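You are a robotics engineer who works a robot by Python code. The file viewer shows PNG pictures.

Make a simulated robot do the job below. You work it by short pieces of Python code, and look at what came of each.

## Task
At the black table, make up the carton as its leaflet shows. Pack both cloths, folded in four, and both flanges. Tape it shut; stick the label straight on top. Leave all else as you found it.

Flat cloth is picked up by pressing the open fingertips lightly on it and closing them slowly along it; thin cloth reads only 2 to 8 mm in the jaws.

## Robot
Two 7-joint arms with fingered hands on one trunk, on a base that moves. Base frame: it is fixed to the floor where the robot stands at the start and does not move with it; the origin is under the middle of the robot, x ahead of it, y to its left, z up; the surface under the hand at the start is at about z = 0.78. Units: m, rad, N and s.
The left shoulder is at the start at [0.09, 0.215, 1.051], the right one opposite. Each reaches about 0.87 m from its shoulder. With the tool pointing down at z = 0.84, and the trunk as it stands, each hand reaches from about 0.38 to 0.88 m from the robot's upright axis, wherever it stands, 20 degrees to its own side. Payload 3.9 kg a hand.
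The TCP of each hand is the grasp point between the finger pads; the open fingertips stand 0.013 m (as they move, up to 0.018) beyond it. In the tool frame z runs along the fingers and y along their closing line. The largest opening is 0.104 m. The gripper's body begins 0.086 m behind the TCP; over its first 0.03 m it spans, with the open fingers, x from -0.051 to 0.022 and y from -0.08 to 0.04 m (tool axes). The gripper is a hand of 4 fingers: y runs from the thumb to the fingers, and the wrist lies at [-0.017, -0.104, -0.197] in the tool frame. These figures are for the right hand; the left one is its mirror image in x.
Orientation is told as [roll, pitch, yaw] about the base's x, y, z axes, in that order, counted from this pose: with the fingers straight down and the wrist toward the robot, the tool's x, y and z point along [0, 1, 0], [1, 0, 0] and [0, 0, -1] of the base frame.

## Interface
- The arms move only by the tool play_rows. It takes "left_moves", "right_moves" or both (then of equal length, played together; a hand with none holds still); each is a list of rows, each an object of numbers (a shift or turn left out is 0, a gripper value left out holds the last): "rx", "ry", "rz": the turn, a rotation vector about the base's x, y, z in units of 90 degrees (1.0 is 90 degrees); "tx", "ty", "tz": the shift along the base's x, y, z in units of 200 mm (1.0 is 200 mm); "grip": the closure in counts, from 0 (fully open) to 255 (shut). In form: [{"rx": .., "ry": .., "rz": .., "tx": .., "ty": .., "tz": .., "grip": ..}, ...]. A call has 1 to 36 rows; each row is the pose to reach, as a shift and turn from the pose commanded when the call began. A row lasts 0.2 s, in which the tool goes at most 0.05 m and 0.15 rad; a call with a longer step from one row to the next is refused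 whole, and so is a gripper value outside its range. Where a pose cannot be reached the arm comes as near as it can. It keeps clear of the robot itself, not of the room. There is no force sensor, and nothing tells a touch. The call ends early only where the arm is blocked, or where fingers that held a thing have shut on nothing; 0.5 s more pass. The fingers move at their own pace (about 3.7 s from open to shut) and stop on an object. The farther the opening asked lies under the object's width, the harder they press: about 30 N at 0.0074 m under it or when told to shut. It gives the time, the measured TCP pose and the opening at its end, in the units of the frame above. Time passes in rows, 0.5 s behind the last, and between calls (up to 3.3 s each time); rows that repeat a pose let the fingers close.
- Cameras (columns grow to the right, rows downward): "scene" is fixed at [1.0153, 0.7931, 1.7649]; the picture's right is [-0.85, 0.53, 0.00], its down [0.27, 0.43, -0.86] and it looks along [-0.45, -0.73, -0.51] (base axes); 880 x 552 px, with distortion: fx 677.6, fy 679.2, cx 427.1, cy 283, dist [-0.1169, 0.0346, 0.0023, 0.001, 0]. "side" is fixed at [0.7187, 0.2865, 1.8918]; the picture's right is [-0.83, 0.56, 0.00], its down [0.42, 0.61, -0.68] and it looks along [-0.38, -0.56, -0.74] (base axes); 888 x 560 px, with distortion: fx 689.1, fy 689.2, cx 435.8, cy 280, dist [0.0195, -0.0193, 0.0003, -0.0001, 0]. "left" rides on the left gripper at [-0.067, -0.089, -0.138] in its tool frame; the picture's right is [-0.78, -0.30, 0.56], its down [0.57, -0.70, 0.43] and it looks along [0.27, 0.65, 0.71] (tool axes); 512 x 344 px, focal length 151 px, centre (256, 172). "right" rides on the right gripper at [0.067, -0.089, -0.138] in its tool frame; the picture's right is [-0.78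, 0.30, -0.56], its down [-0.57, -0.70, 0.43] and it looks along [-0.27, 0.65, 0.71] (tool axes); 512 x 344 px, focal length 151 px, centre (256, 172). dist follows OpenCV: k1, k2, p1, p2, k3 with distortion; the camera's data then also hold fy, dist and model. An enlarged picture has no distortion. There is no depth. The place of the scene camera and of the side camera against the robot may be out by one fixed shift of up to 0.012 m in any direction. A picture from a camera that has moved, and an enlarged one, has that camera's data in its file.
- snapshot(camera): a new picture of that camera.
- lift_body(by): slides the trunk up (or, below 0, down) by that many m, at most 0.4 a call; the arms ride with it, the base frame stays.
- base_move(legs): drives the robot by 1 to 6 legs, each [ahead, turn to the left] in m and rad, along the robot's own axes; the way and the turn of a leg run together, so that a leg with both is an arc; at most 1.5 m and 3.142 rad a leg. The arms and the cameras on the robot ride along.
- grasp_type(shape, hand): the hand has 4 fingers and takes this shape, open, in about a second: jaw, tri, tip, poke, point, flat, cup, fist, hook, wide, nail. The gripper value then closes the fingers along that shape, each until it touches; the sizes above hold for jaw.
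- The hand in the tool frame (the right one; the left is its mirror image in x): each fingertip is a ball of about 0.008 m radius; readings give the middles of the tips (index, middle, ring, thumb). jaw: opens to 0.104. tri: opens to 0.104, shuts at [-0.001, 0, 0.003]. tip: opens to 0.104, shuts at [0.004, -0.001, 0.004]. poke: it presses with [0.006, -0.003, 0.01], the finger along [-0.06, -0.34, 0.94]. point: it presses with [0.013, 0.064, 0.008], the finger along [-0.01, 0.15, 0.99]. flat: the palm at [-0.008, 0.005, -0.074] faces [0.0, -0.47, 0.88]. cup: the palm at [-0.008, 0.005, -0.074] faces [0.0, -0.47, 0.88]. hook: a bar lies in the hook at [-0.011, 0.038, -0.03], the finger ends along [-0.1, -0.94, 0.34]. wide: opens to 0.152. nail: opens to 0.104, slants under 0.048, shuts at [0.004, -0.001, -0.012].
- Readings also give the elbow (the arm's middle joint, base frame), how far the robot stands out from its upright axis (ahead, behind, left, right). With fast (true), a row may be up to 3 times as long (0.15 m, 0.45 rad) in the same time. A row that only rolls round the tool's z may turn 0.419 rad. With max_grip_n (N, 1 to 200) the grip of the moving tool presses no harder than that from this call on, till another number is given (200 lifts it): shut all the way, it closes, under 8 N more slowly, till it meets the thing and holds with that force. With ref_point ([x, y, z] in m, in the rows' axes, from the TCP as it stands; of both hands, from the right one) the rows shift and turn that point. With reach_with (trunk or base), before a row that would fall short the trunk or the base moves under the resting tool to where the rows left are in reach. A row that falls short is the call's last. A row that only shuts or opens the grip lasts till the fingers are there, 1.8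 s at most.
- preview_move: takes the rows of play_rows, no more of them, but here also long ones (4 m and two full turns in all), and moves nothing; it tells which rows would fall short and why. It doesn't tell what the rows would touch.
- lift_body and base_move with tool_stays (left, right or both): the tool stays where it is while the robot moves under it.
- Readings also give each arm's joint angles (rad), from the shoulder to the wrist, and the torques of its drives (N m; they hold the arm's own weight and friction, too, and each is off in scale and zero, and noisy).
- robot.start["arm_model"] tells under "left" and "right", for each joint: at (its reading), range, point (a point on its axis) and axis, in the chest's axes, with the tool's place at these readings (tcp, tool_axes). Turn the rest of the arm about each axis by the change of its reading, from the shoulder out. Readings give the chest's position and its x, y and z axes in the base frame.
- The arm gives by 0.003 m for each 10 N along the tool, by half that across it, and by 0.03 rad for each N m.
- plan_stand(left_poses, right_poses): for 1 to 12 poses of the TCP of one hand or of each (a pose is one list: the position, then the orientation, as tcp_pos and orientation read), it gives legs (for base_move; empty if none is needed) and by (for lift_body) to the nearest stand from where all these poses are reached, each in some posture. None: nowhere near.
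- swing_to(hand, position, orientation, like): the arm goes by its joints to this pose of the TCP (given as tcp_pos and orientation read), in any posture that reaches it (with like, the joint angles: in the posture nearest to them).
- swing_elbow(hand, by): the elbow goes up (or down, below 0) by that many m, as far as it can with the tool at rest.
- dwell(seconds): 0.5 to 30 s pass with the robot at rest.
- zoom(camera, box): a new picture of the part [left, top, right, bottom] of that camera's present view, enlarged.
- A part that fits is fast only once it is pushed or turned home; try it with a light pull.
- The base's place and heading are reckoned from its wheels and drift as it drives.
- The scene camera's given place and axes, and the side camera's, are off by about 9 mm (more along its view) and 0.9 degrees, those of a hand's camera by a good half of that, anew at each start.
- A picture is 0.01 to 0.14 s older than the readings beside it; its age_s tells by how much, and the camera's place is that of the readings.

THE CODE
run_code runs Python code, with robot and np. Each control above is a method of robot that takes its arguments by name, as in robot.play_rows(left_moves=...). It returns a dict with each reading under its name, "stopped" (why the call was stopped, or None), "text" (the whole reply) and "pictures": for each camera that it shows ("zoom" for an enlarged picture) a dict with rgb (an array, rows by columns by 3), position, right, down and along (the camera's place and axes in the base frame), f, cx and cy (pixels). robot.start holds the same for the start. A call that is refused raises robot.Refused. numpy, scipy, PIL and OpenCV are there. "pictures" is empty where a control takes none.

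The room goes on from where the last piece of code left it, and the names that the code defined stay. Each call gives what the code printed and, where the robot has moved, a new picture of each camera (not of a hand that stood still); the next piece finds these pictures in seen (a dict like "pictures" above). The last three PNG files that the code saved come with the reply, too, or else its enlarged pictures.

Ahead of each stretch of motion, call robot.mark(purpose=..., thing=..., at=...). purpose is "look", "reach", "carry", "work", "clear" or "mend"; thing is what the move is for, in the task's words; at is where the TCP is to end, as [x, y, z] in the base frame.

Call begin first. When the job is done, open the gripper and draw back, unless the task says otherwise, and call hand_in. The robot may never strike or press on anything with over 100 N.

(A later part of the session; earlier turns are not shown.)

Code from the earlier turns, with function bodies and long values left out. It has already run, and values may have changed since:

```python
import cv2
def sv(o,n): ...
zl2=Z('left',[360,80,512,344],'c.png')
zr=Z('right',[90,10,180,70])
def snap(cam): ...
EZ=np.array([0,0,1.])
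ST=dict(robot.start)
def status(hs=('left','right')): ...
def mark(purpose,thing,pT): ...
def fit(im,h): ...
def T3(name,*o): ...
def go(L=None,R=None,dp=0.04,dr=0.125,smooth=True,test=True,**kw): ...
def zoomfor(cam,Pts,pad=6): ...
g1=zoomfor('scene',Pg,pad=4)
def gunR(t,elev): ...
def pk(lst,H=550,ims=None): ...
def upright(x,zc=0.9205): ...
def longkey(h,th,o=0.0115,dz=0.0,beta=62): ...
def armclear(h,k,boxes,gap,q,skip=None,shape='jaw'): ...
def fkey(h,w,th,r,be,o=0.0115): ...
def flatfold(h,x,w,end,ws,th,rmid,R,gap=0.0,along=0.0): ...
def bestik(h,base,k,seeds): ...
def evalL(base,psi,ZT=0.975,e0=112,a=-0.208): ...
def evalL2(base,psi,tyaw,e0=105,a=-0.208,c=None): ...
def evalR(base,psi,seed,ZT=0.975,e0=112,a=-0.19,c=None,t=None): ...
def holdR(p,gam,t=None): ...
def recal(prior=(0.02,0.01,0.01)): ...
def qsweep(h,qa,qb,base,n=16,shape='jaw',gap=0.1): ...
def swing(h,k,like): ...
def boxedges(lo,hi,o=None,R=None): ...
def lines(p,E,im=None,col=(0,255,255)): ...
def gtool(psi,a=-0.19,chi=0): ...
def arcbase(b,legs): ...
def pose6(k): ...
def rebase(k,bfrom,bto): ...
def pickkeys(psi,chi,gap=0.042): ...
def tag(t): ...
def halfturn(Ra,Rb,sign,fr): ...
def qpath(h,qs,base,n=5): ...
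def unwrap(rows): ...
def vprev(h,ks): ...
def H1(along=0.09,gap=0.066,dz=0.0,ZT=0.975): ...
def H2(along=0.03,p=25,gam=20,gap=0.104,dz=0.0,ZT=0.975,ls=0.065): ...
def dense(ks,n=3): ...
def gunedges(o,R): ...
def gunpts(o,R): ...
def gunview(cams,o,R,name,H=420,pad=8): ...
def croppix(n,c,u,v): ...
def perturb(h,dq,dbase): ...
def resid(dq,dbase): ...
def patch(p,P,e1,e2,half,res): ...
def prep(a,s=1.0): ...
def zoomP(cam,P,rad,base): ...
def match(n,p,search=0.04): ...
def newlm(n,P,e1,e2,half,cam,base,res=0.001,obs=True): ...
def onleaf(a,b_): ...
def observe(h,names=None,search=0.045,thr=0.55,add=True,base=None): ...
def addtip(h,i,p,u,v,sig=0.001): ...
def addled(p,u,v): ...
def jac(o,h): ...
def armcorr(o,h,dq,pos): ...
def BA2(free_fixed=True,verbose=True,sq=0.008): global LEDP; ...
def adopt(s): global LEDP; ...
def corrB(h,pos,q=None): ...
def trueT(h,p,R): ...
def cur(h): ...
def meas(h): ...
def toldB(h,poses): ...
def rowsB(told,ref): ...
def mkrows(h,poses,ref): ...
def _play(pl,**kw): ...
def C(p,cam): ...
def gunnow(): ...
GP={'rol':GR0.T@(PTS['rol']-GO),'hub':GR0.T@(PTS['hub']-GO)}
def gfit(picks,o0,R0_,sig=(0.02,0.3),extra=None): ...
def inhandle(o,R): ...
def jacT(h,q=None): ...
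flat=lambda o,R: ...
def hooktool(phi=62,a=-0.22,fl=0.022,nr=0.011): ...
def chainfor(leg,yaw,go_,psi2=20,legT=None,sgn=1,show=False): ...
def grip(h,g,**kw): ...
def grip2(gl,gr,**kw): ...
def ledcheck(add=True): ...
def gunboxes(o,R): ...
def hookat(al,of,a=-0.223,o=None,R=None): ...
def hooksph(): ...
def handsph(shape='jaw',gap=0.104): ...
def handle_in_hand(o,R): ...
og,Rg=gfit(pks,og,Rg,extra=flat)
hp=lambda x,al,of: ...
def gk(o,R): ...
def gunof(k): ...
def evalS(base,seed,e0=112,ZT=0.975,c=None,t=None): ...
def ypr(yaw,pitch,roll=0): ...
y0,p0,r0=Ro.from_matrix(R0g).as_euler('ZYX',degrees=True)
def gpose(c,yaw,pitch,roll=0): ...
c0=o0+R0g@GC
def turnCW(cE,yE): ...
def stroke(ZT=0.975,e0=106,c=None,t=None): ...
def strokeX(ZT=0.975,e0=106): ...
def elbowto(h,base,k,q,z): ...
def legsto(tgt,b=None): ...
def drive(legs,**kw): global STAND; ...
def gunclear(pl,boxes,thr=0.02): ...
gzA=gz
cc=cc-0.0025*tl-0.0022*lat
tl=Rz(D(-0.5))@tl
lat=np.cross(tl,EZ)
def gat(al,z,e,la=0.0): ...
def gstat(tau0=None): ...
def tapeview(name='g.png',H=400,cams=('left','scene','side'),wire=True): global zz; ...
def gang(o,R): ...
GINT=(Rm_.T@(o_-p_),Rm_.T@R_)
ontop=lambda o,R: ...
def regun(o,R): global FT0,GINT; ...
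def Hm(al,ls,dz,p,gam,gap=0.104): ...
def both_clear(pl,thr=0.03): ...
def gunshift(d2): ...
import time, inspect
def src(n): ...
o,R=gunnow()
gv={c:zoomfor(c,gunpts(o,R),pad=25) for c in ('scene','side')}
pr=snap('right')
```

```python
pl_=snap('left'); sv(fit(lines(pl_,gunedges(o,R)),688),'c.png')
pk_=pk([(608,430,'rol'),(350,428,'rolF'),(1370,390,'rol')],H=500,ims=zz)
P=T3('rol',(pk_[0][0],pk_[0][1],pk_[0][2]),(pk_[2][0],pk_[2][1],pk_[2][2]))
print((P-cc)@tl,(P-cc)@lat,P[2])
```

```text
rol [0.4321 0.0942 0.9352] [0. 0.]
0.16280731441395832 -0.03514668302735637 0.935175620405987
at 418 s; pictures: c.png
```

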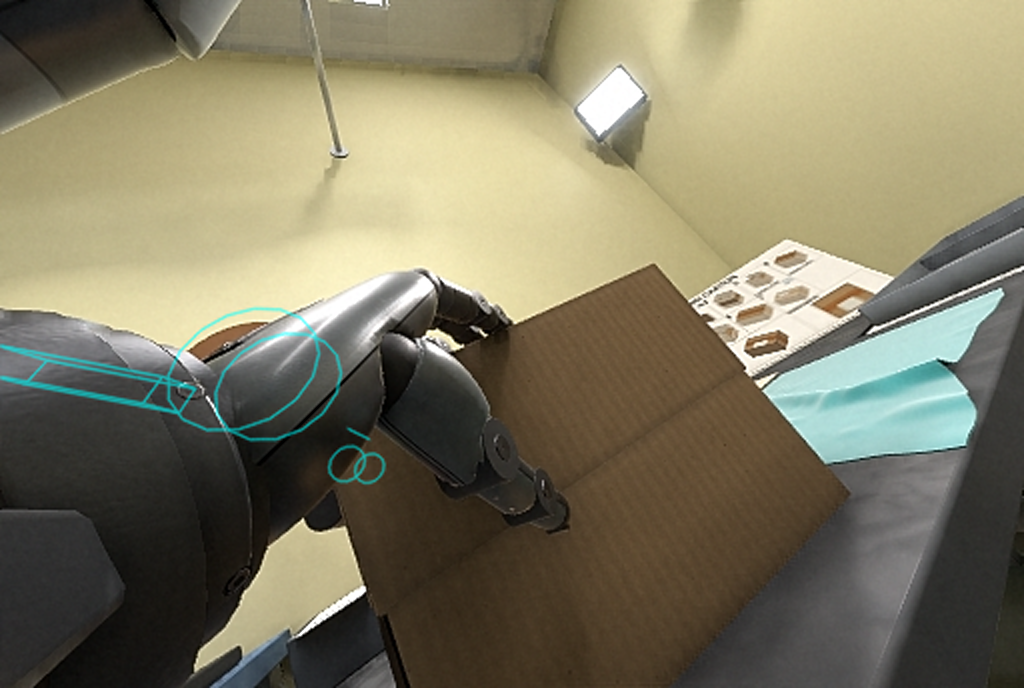

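```python
o,R=gunnow(); hpt=o+R@[-0.26,0.026,0]
picks=pk_+pk([(855,392,'hub')],H=900,ims=[gv['side']])+pk([(324,510,'rol')],H=688,ims=[pl_])
o2,R2=gfit(picks,o,R,sig=(0.05,0.3),extra=lambda o_,R_:(o_+R_@[-0.26,0.026,0]-hpt)/0.003)
gang(o2,R2); handle_in_hand(o2,R2)
sv(np.hstack([fit(lines(gv[c],gunedges(o2,R2)),600) for c in gv]),'a.png')
zl=zoomfor('left',np.array([o2+R2@GP['rol']+d for d in 0.05*np.r_[np.eye(3),-np.eye(3)]]))
sv(fit(lines(zl,gunedges(o2,R2)),600),'b.png')
```

```text
res [-0.4 -0.4  0.4 -0.5 -0.7 -3.4 -0.5 -0.2 -2.5  2.6]
roller [ 0.158  -0.0072  0.9312] elev 45.4 twist 1.4 tilt 1.4
  a -0.17 x -0.116 along 0.010 off 0.020
  a -0.20 x -0.086 along 0.007 off 0.018
  a -0.23 x -0.057 along 0.003 off 0.016
  a -0.26 x -0.027 along -0.000 off 0.014
  a -0.29 x 0.003 along -0.003 off 0.012
  g3 in (along,off) [-0.87 -0.47]
  tips [[0.007, -0.007, 0.027], [-0.011, -0.006, 0.027], [-0.03, -0.001, 0.03], [0.05, 0.053, 0.009]]
at 421 s; pictures: a.png, b.png
```

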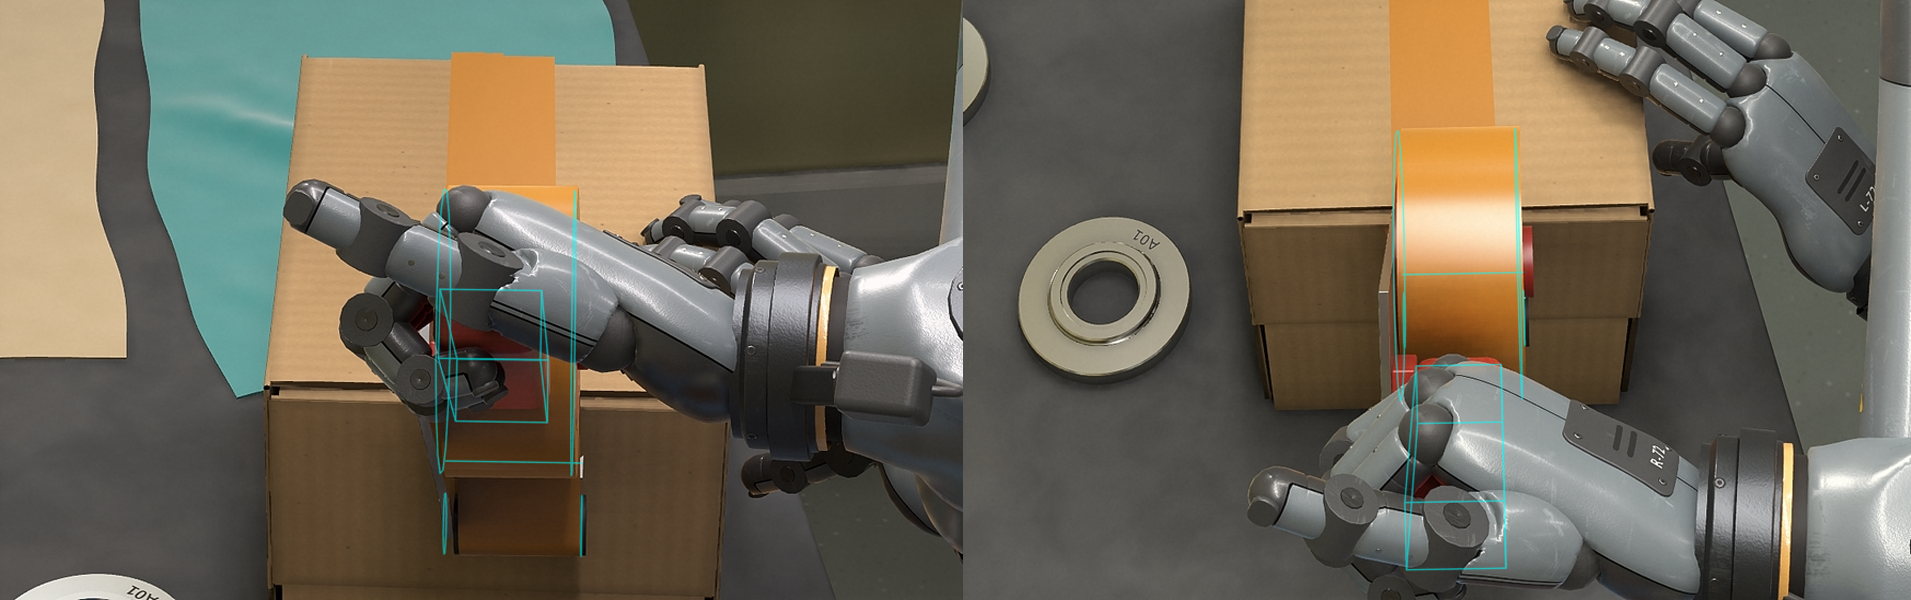

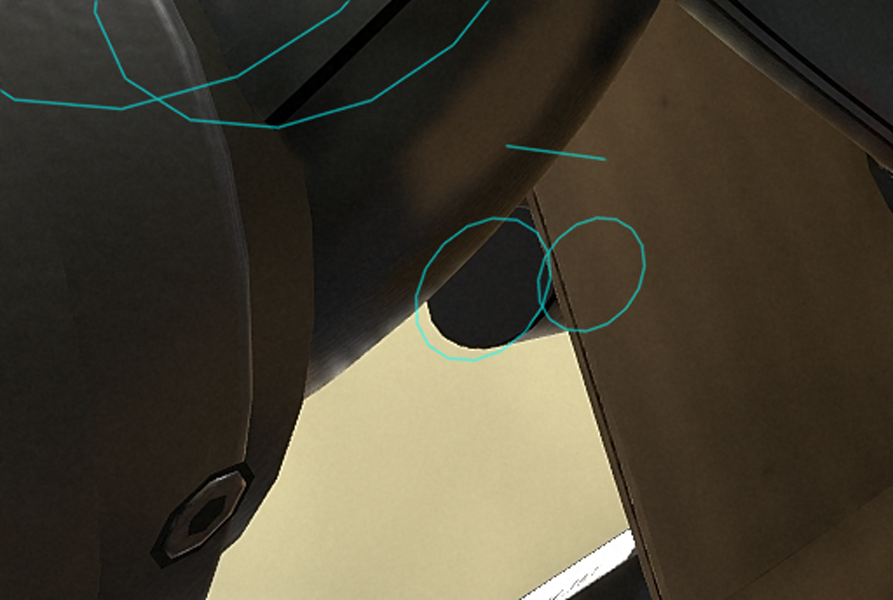

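```python
regun(o2,R2)
tauA=np.array(ST['right_joint torques'])
k1=gat(0.150,0.955,39,0.0); k2=gat(0.138,0.964,37,0.001)
mark('work','tape: roller onto the left end wall',k2[0])
go(R=[k1,k2],dp=0.012,dr=0.05)
gstat(tauA); tapeview('g.png',H=420)
```

```text
roller al,lat,z [0.1391 0.0006 0.963 ] err [ 1.4 -0.3 -0.8] tips [[0, 0], [0, 0], [0, -1]] push al,lat,z [-2.4  1.1 -1.2] L [-0.8 -1.6 13. ]
at 426 s; pictures: scene, right, side, g.png
```

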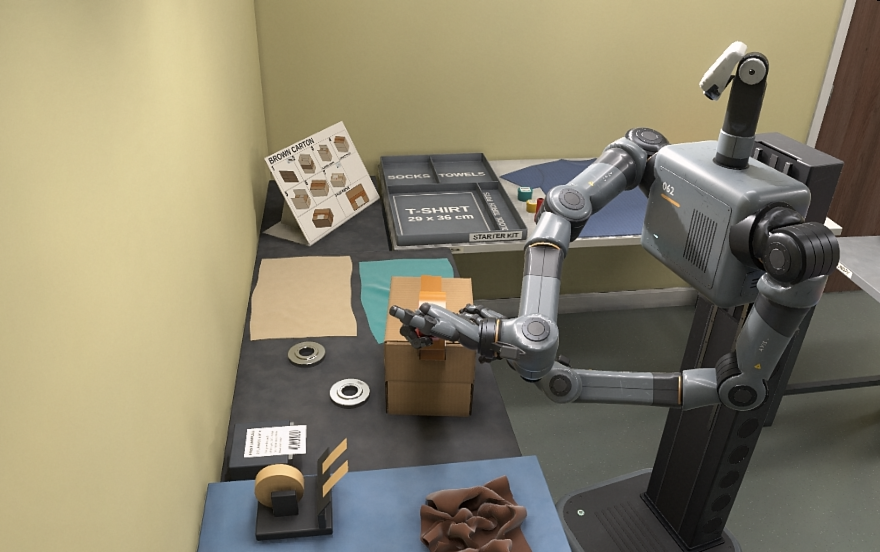

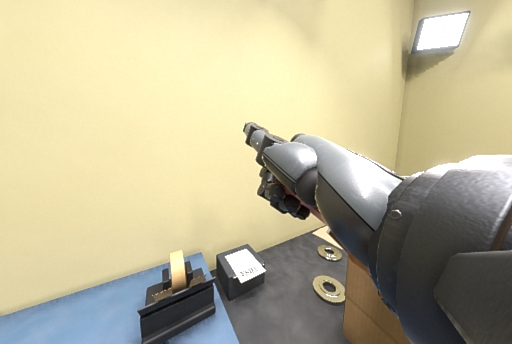

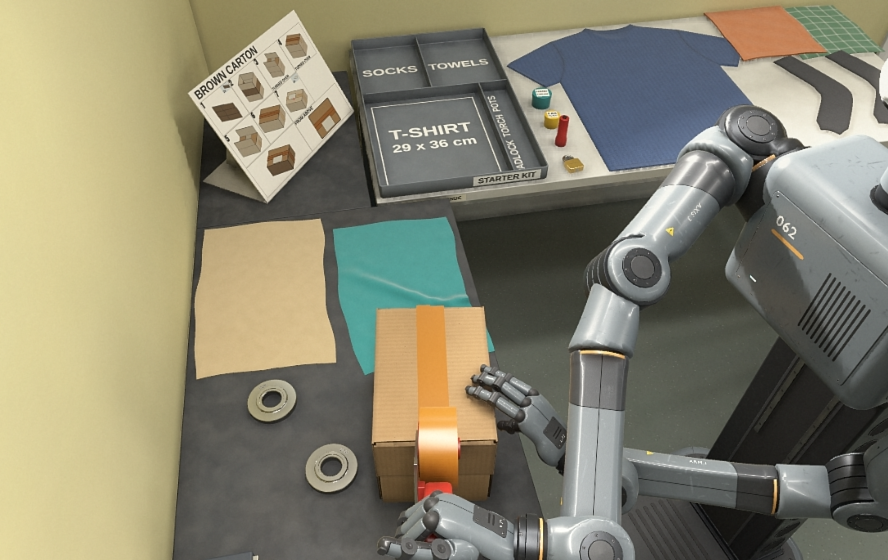

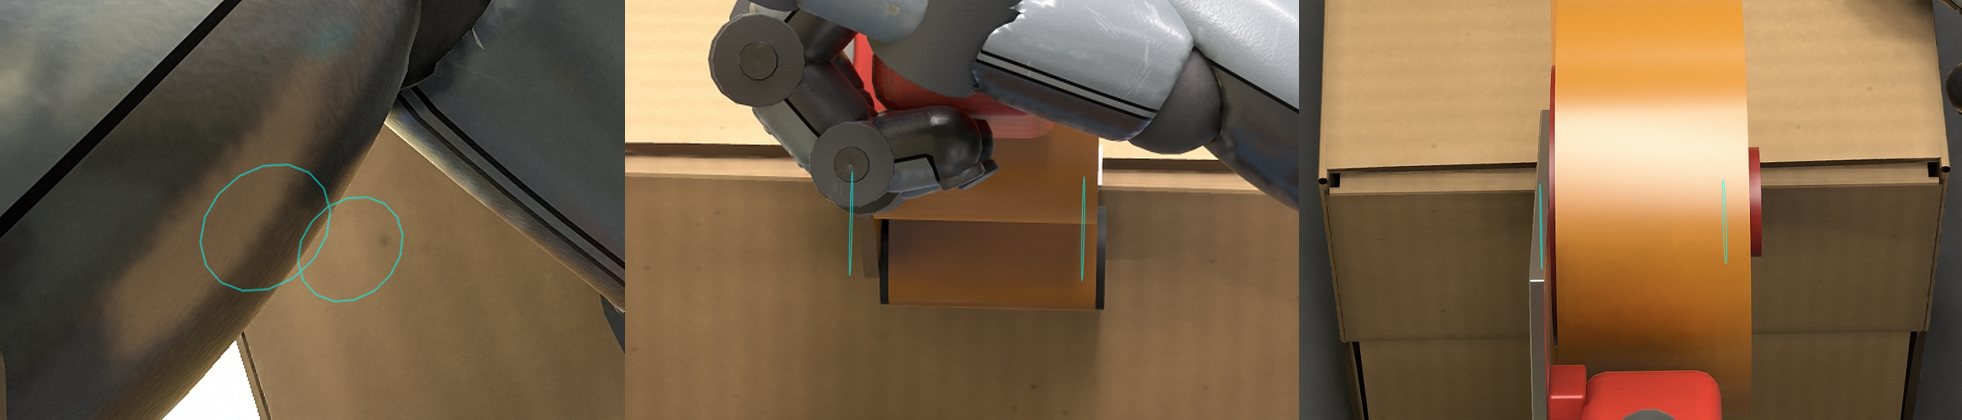

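```python
k3=gat(0.135,0.962,36,0.005); k4=gat(0.135,0.929,35,0.006)
mark('work','tape: roll down the left end wall',k4[0])
go(R=[k3,k4],dp=0.008,dr=0.05)
gstat(tauA); tapeview('g.png',H=420)
```

```text
roller al,lat,z [0.135  0.0066 0.9288] err [0.7 0.7 0.1] tips [[0, 0], [-1, 0], [-1, -1]] push al,lat,z [-4.5  2.1 -1.8] L [-0.7 -1.6 13. ]
at 432 s; pictures: scene, right, side, g.png
```

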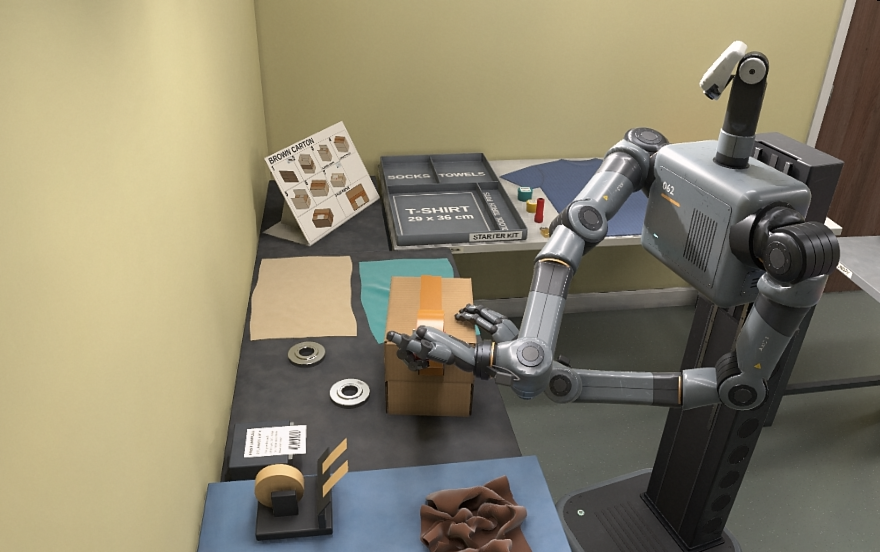

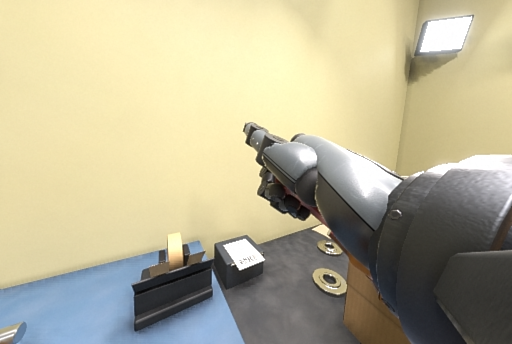

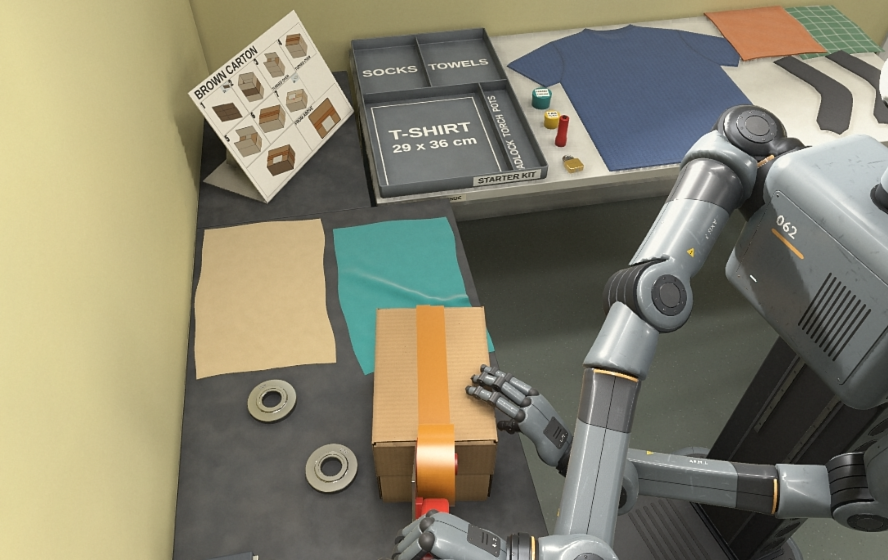

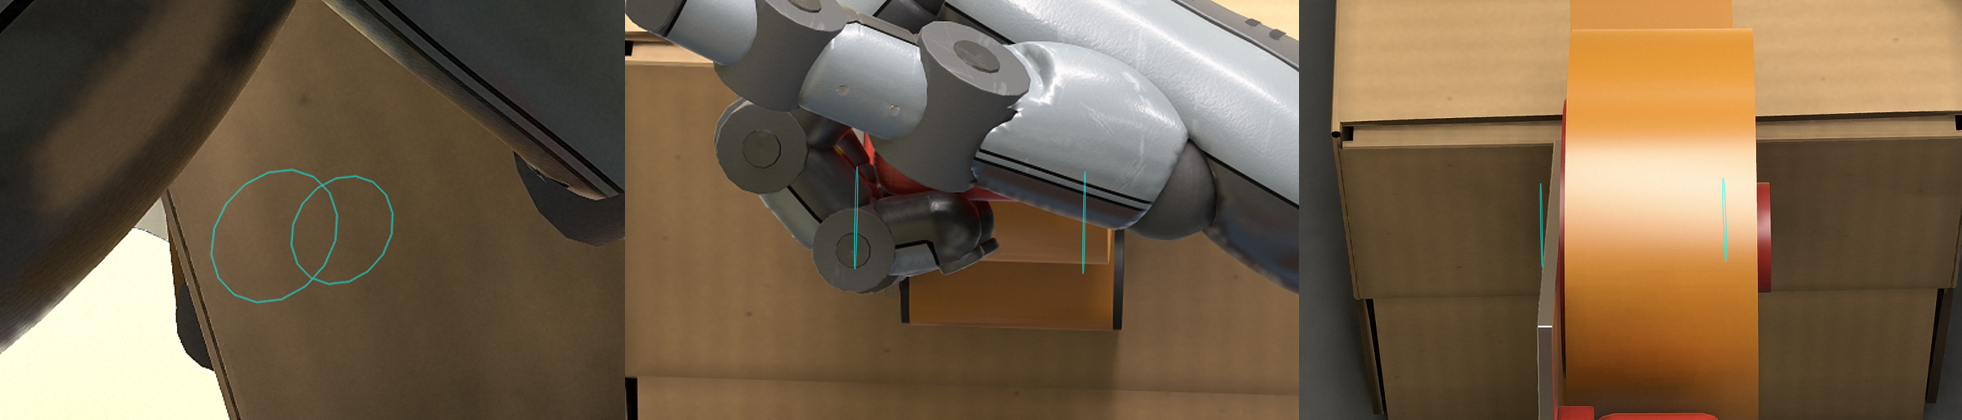

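```python
o,R=gunnow(); hpt=o+R@[-0.26,0.026,0]
picks=pk([(1120,280,'rol'),(903,272,'rolF'),(1770,237,'hub')],H=420,ims=zz)
o2,R2=gfit(picks,o,R,sig=(0.05,0.3),extra=lambda o_,R_:np.r_[(o_+R_@[-0.26,0.026,0]-hpt)/0.003,((o_-cc)@tl-0.1437)/0.001])
gang(o2,R2); handle_in_hand(o2,R2)
sv(np.hstack([fit(lines(z,gunedges(o2,R2)[12:]),420) for z in zz]),'g.png')
zo=(o2[2]); 
for e in (45,50,55,60,65):
    R_=gunR(tl,e); b=R_@[-0.009,0.0235,0]; h=R_@[-0.1057,0.058,0]
    print(e,'blade al',round(b@tl,4),'z',round(b[2],4),'roll-edge dist',round(np.hypot(0.012+h@tl,zo+h[2]-0.9755)-0.053,4))
```

```text
res [-1.  -0.   1.  -0.  -0.1  0. ]
roller [ 0.1438 -0.0006  0.919 ] elev 38.0 twist 2.1 tilt -0.1
  a -0.17 x -0.116 along 0.005 off 0.023
  a -0.20 x -0.087 along 0.004 off 0.020
  a -0.23 x -0.057 along 0.002 off 0.017
  a -0.26 x -0.027 along -0.000 off 0.014
  a -0.29 x 0.003 along -0.002 off 0.010
  g3 in (along,off) [-0.88 -0.45]
  tips [[0.007, -0.007, 0.027], [-0.011, -0.007, 0.027], [-0.029, -0.002, 0.03], [0.052, 0.052, 0.009]]
45 blade al -0.0103 z 0.023 roll-edge dist 0.0218
50 blade al -0.0122 z 0.022 roll-edge dist 0.0182
55 blade al -0.0141 z 0.0209 roll-edge dist 0.0151
60 blade al -0.0159 z 0.0195 roll-edge dist 0.0127
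65 blade al -0.0175 z 0.0181 roll-edge dist 0.0109
at 432 s; pictures: g.png
```

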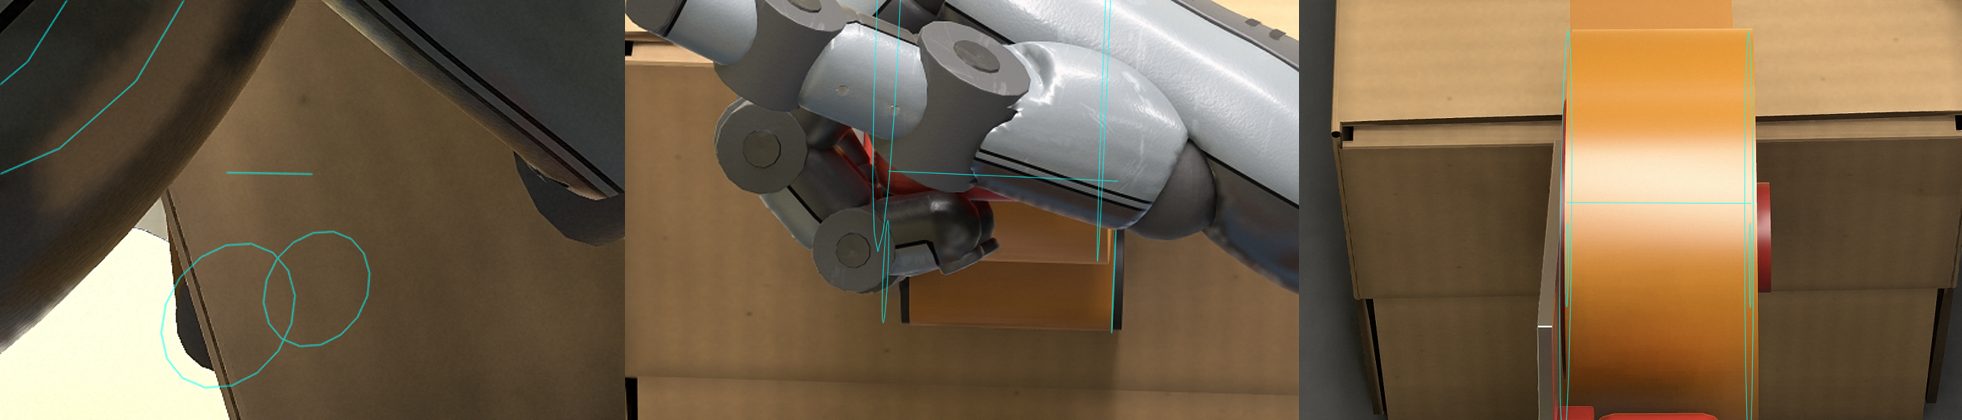

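```python
regun(o2,R2)
ks=[gat(0.1437,0.915,45,0.0),gat(0.145,0.914,54,0.0),gat(0.147,0.915,63,0.0)]
mark('work','tape: tip the gun to cut',ks[-1][0])
go(R=ks,dp=0.02,dr=0.06)
gstat(tauA); tapeview('g.png',H=420)
```

```text
roller al,lat,z [ 0.1499 -0.0014  0.9185] err [ 2.3 -1.8  2.9] tips [[1, 0], [0, 0], [-1, 0]] push al,lat,z [-1.5 -4.3 -0.3] L [-1.2 -1.4 13. ]
at 438 s; pictures: scene, right, side, g.png
```

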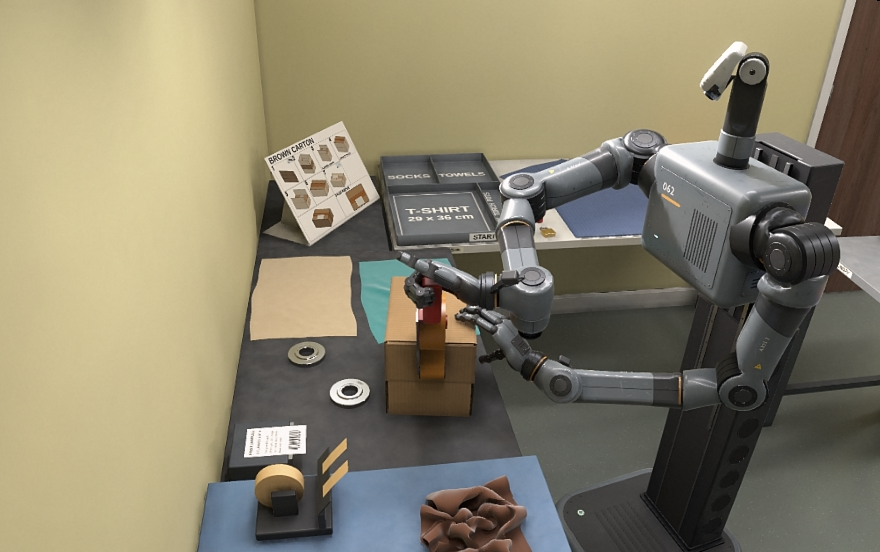

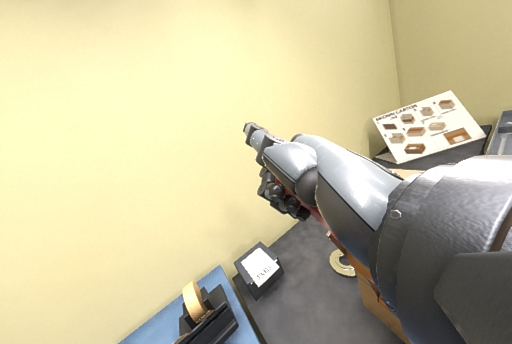

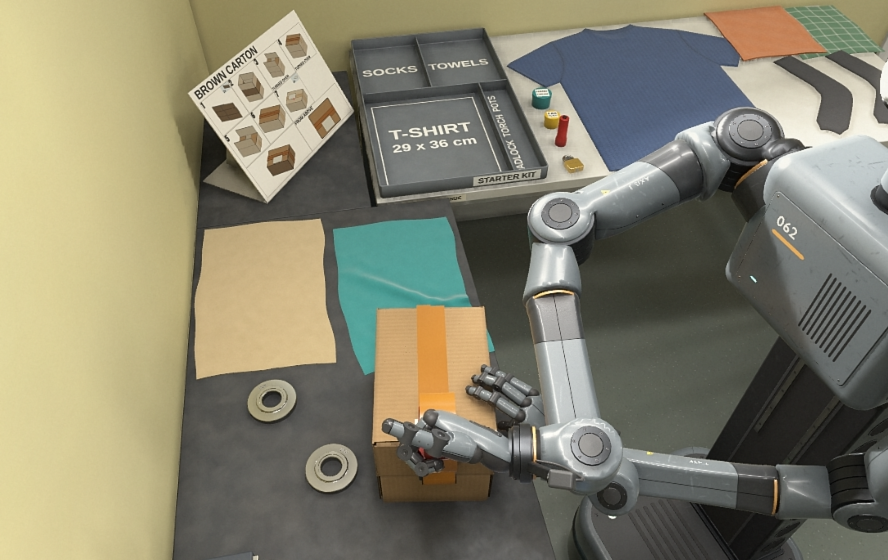

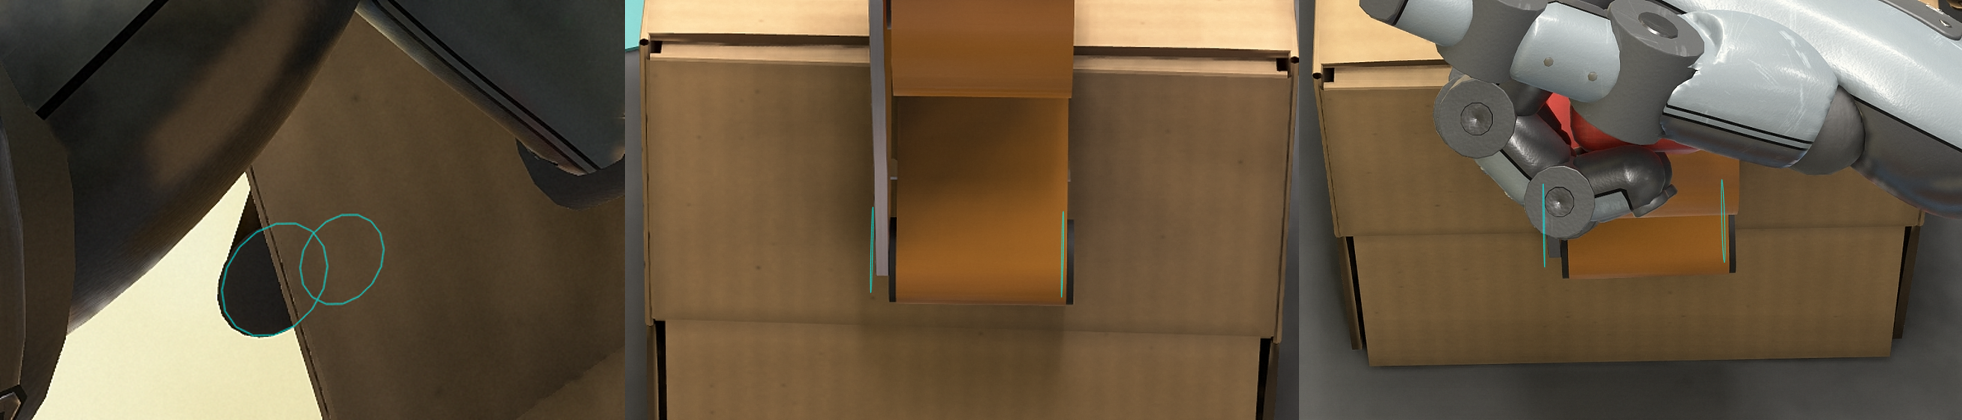

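```python
tauB=np.array(ST['right_joint torques'])
ks=[gat(0.160,0.914,66,0.0),gat(0.190,0.925,66,0.0)]
mark('clear','tape gun off the wall',ks[-1][0])
go(R=ks,dp=0.012,dr=0.06)
gstat(tauB); tapeview('g.png',H=420,wire=False)
```

```text
roller al,lat,z [0.1889 0.001  0.9262] err [-1.3  0.9  1.1] tips [[0, 0], [0, -1], [0, -1]] push al,lat,z [4.8 0.6 5.4] L [-1.  -1.7 13. ]
at 443 s; pictures: scene, right, side, g.png
```

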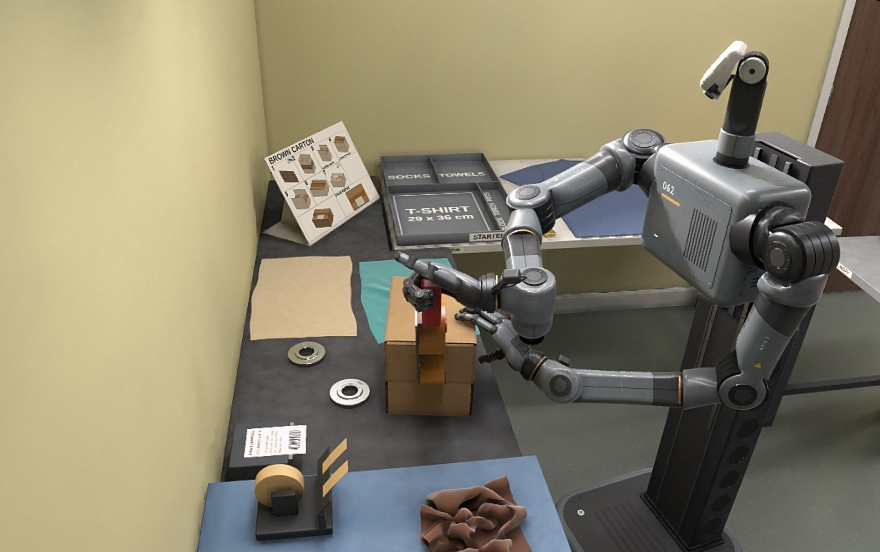

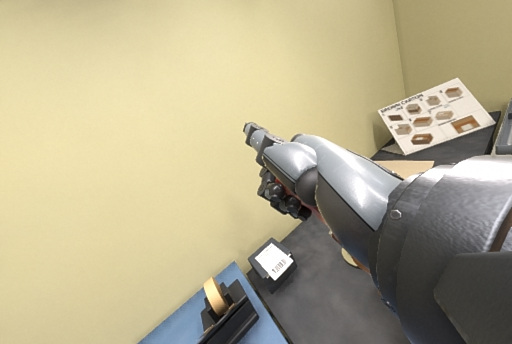

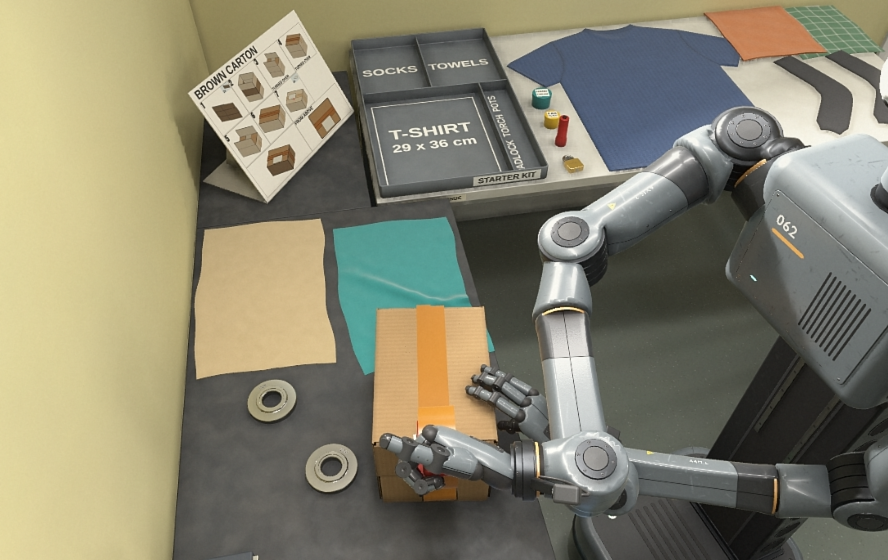

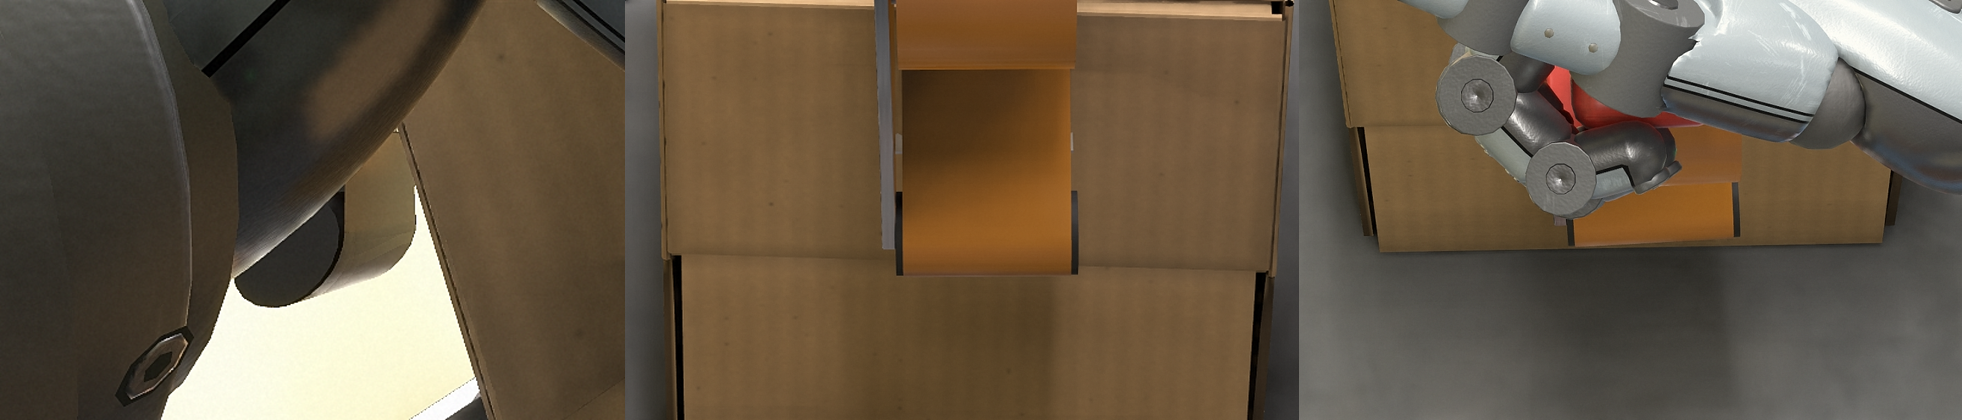

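```python
o,R=gunnow()
Pz=np.array([o+lat*0.03,o-lat*0.03-EZ*0.02,cc+tl*0.13+EZ*0.98,cc+tl*0.13+EZ*0.9+lat*0.03,o+EZ*0.06])
z1=zoomfor('left',Pz,pad=10); z2=zoomfor('side',Pz,pad=25); z3=zoomfor('scene',Pz,pad=20)
sv(fit(np.asarray(z1['rgb']).astype('uint8'),700),'a.png'); sv(np.hstack([fit(np.asarray(z['rgb']).astype('uint8'),600) for z in (z2,z3)]),'b.png')
```

```text
at 448 s; pictures: a.png, b.png
```

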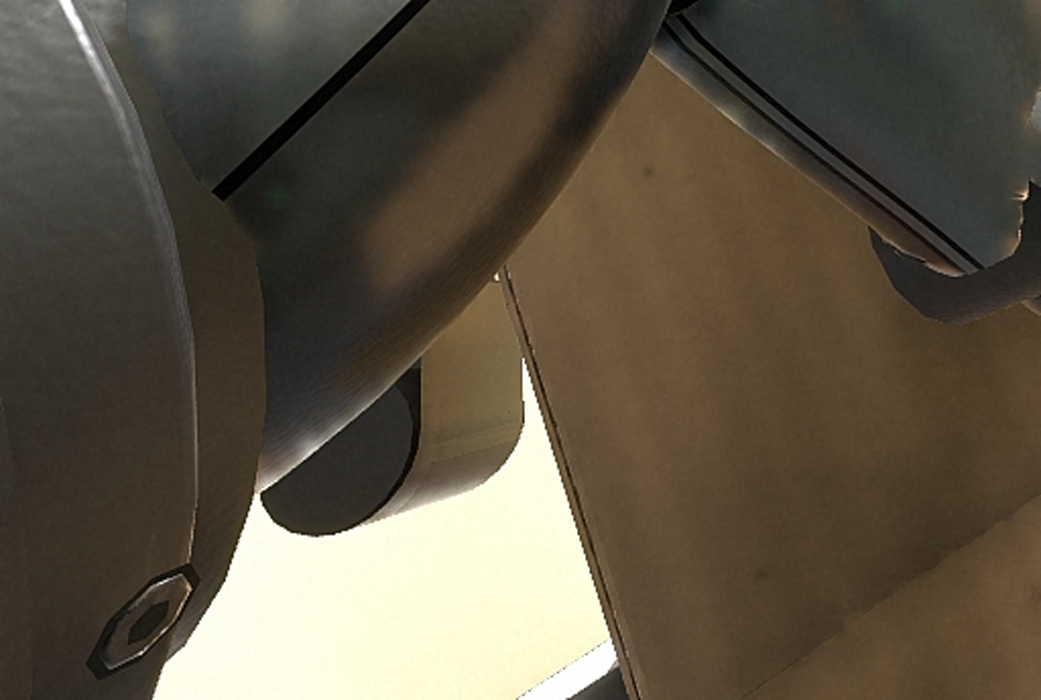

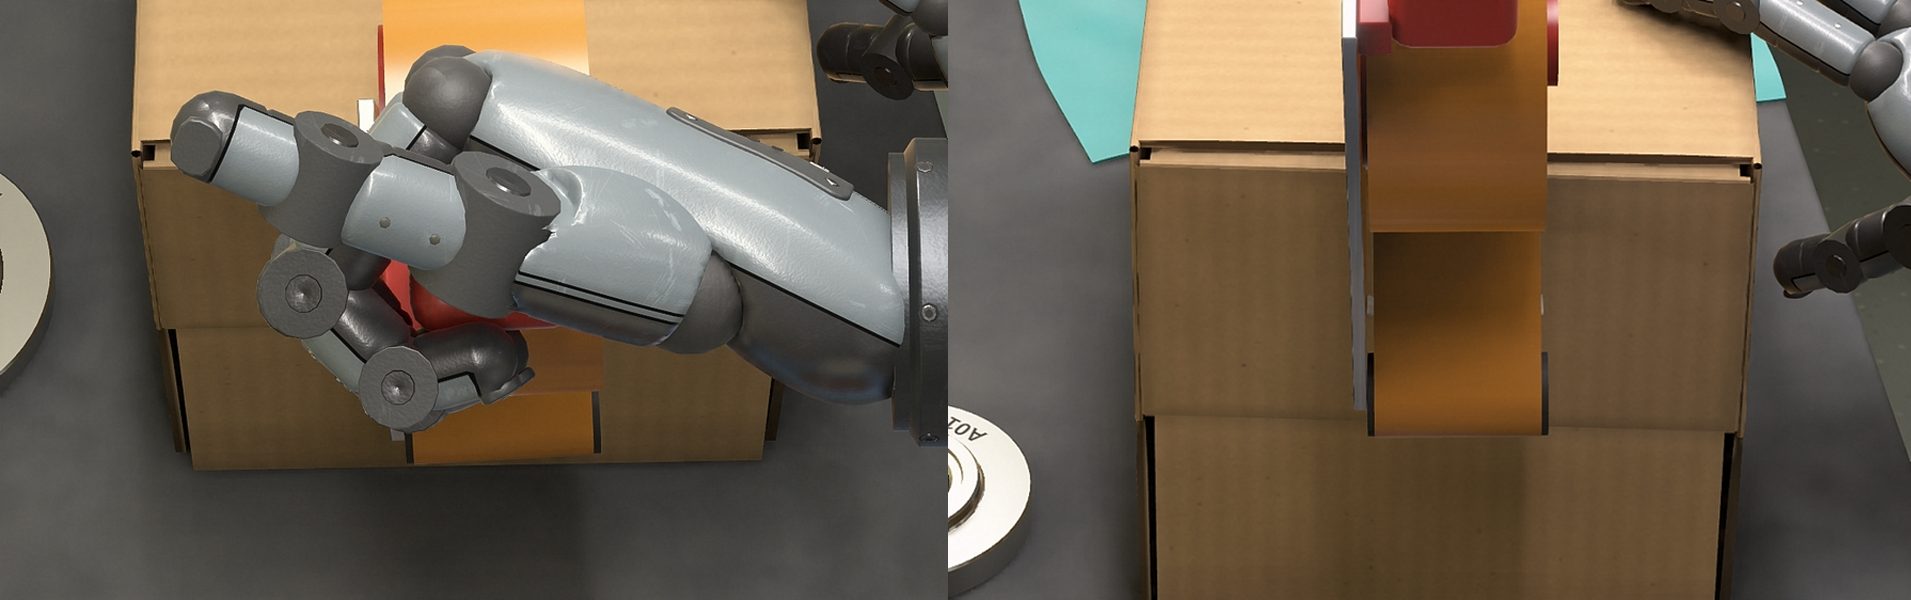

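```python
import os,glob
print(sorted(glob.glob('*.png'),key=os.path.getmtime))
cands=[]
def ispic(v): return isinstance(v,dict) and 'rgb' in v
for k,v in list(globals().items()):
    if ispic(v): cands.append((k,v))
    elif isinstance(v,dict):
        for kk,vv in v.items():
            if ispic(vv): cands.append((k+'.'+str(kk),vv))
    elif isinstance(v,(list,tuple)):
        for i,vv in enumerate(v):
            if ispic(vv): cands.append((k+'.%d'%i,vv))
print(len(cands))
th=[]
for k,v in cands:
    im=cv2.resize(np.asarray(v['rgb']).astype('uint8'),(160,100)); im=np.ascontiguousarray(im); cv2.putText(im,k,(2,12),cv2.FONT_HERSHEY_SIMPLEX,0.45,(255,0,255),1); th.append(im)
while len(th)%12: th.append(np.zeros_like(th[0]))
sv(np.vstack([np.hstack(th[i:i+12]) for i in range(0,len(th),12)]),'a.png')
print(c0,y0,p0,r0,og,Rg)
```

```text
['leaf.png', 'leaf2.png', 'leafrect.png', 'a_scene.png', 'a_side.png', 'a_hands.png', 'b_side.png', 'c_model.png', 'b_scene.png', 'g1.png', 'g2.png', 'g3.png', 'm.png', 'r.png', 'l.png', 'c.png', 'g.png', 'a.png', 'b.png']
55
[0.2309 0.0521 0.875 ] 35.982842189330114 11.530377997425164 -14.184159537485526 [0.4219 0.2244 0.8089] [[ 0.7365 -0.6764 -0.0001]
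 [ 0.6764  0.7365 -0.0005]
 [ 0.0004  0.0003  1.    ]]
at 448 s; pictures: a.png
```

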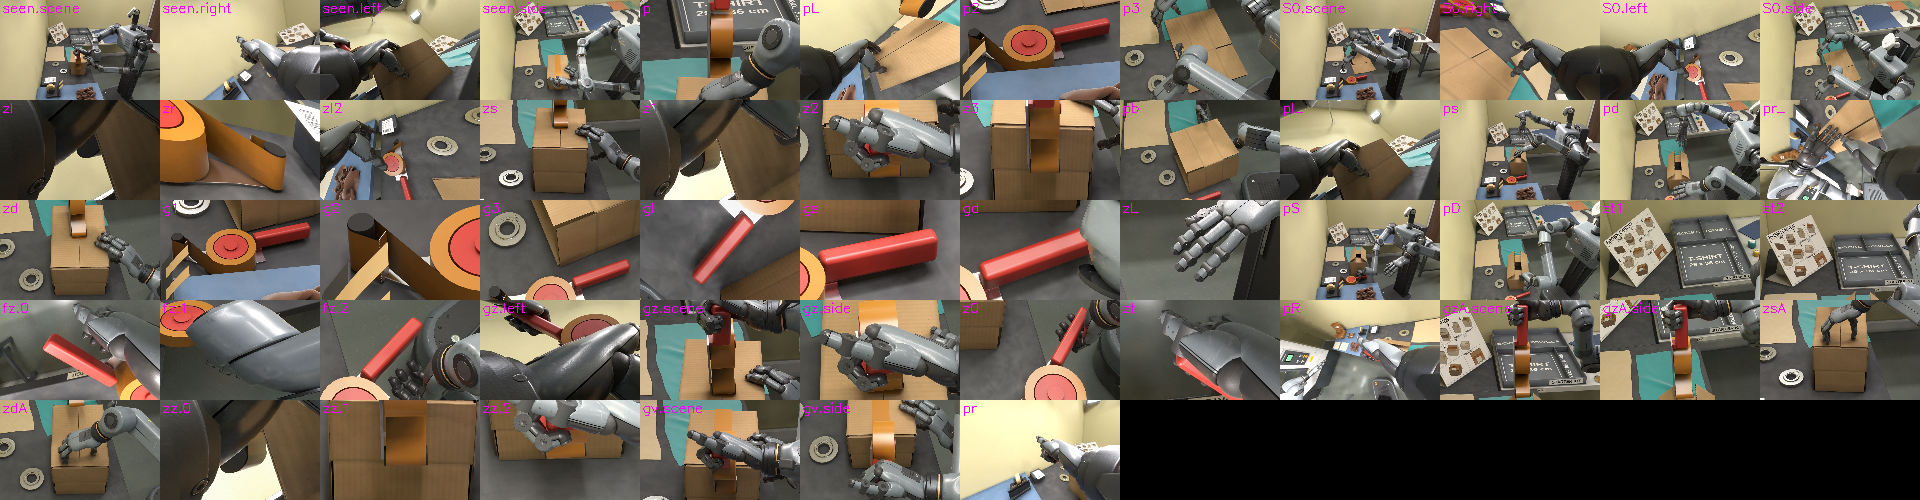

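```python
A=lambda z: np.asarray(z['rgb']).astype('uint8')
sv(np.vstack([np.hstack([cv2.resize(A(zr),(900,570)),cv2.resize(A(zl2),(900,570))]),np.hstack([cv2.resize(A(g1),(900,570)),cv2.resize(A(gzA['scene']),(900,570))])]),'a.png')
```

```text
at 448 s; pictures: a.png
```

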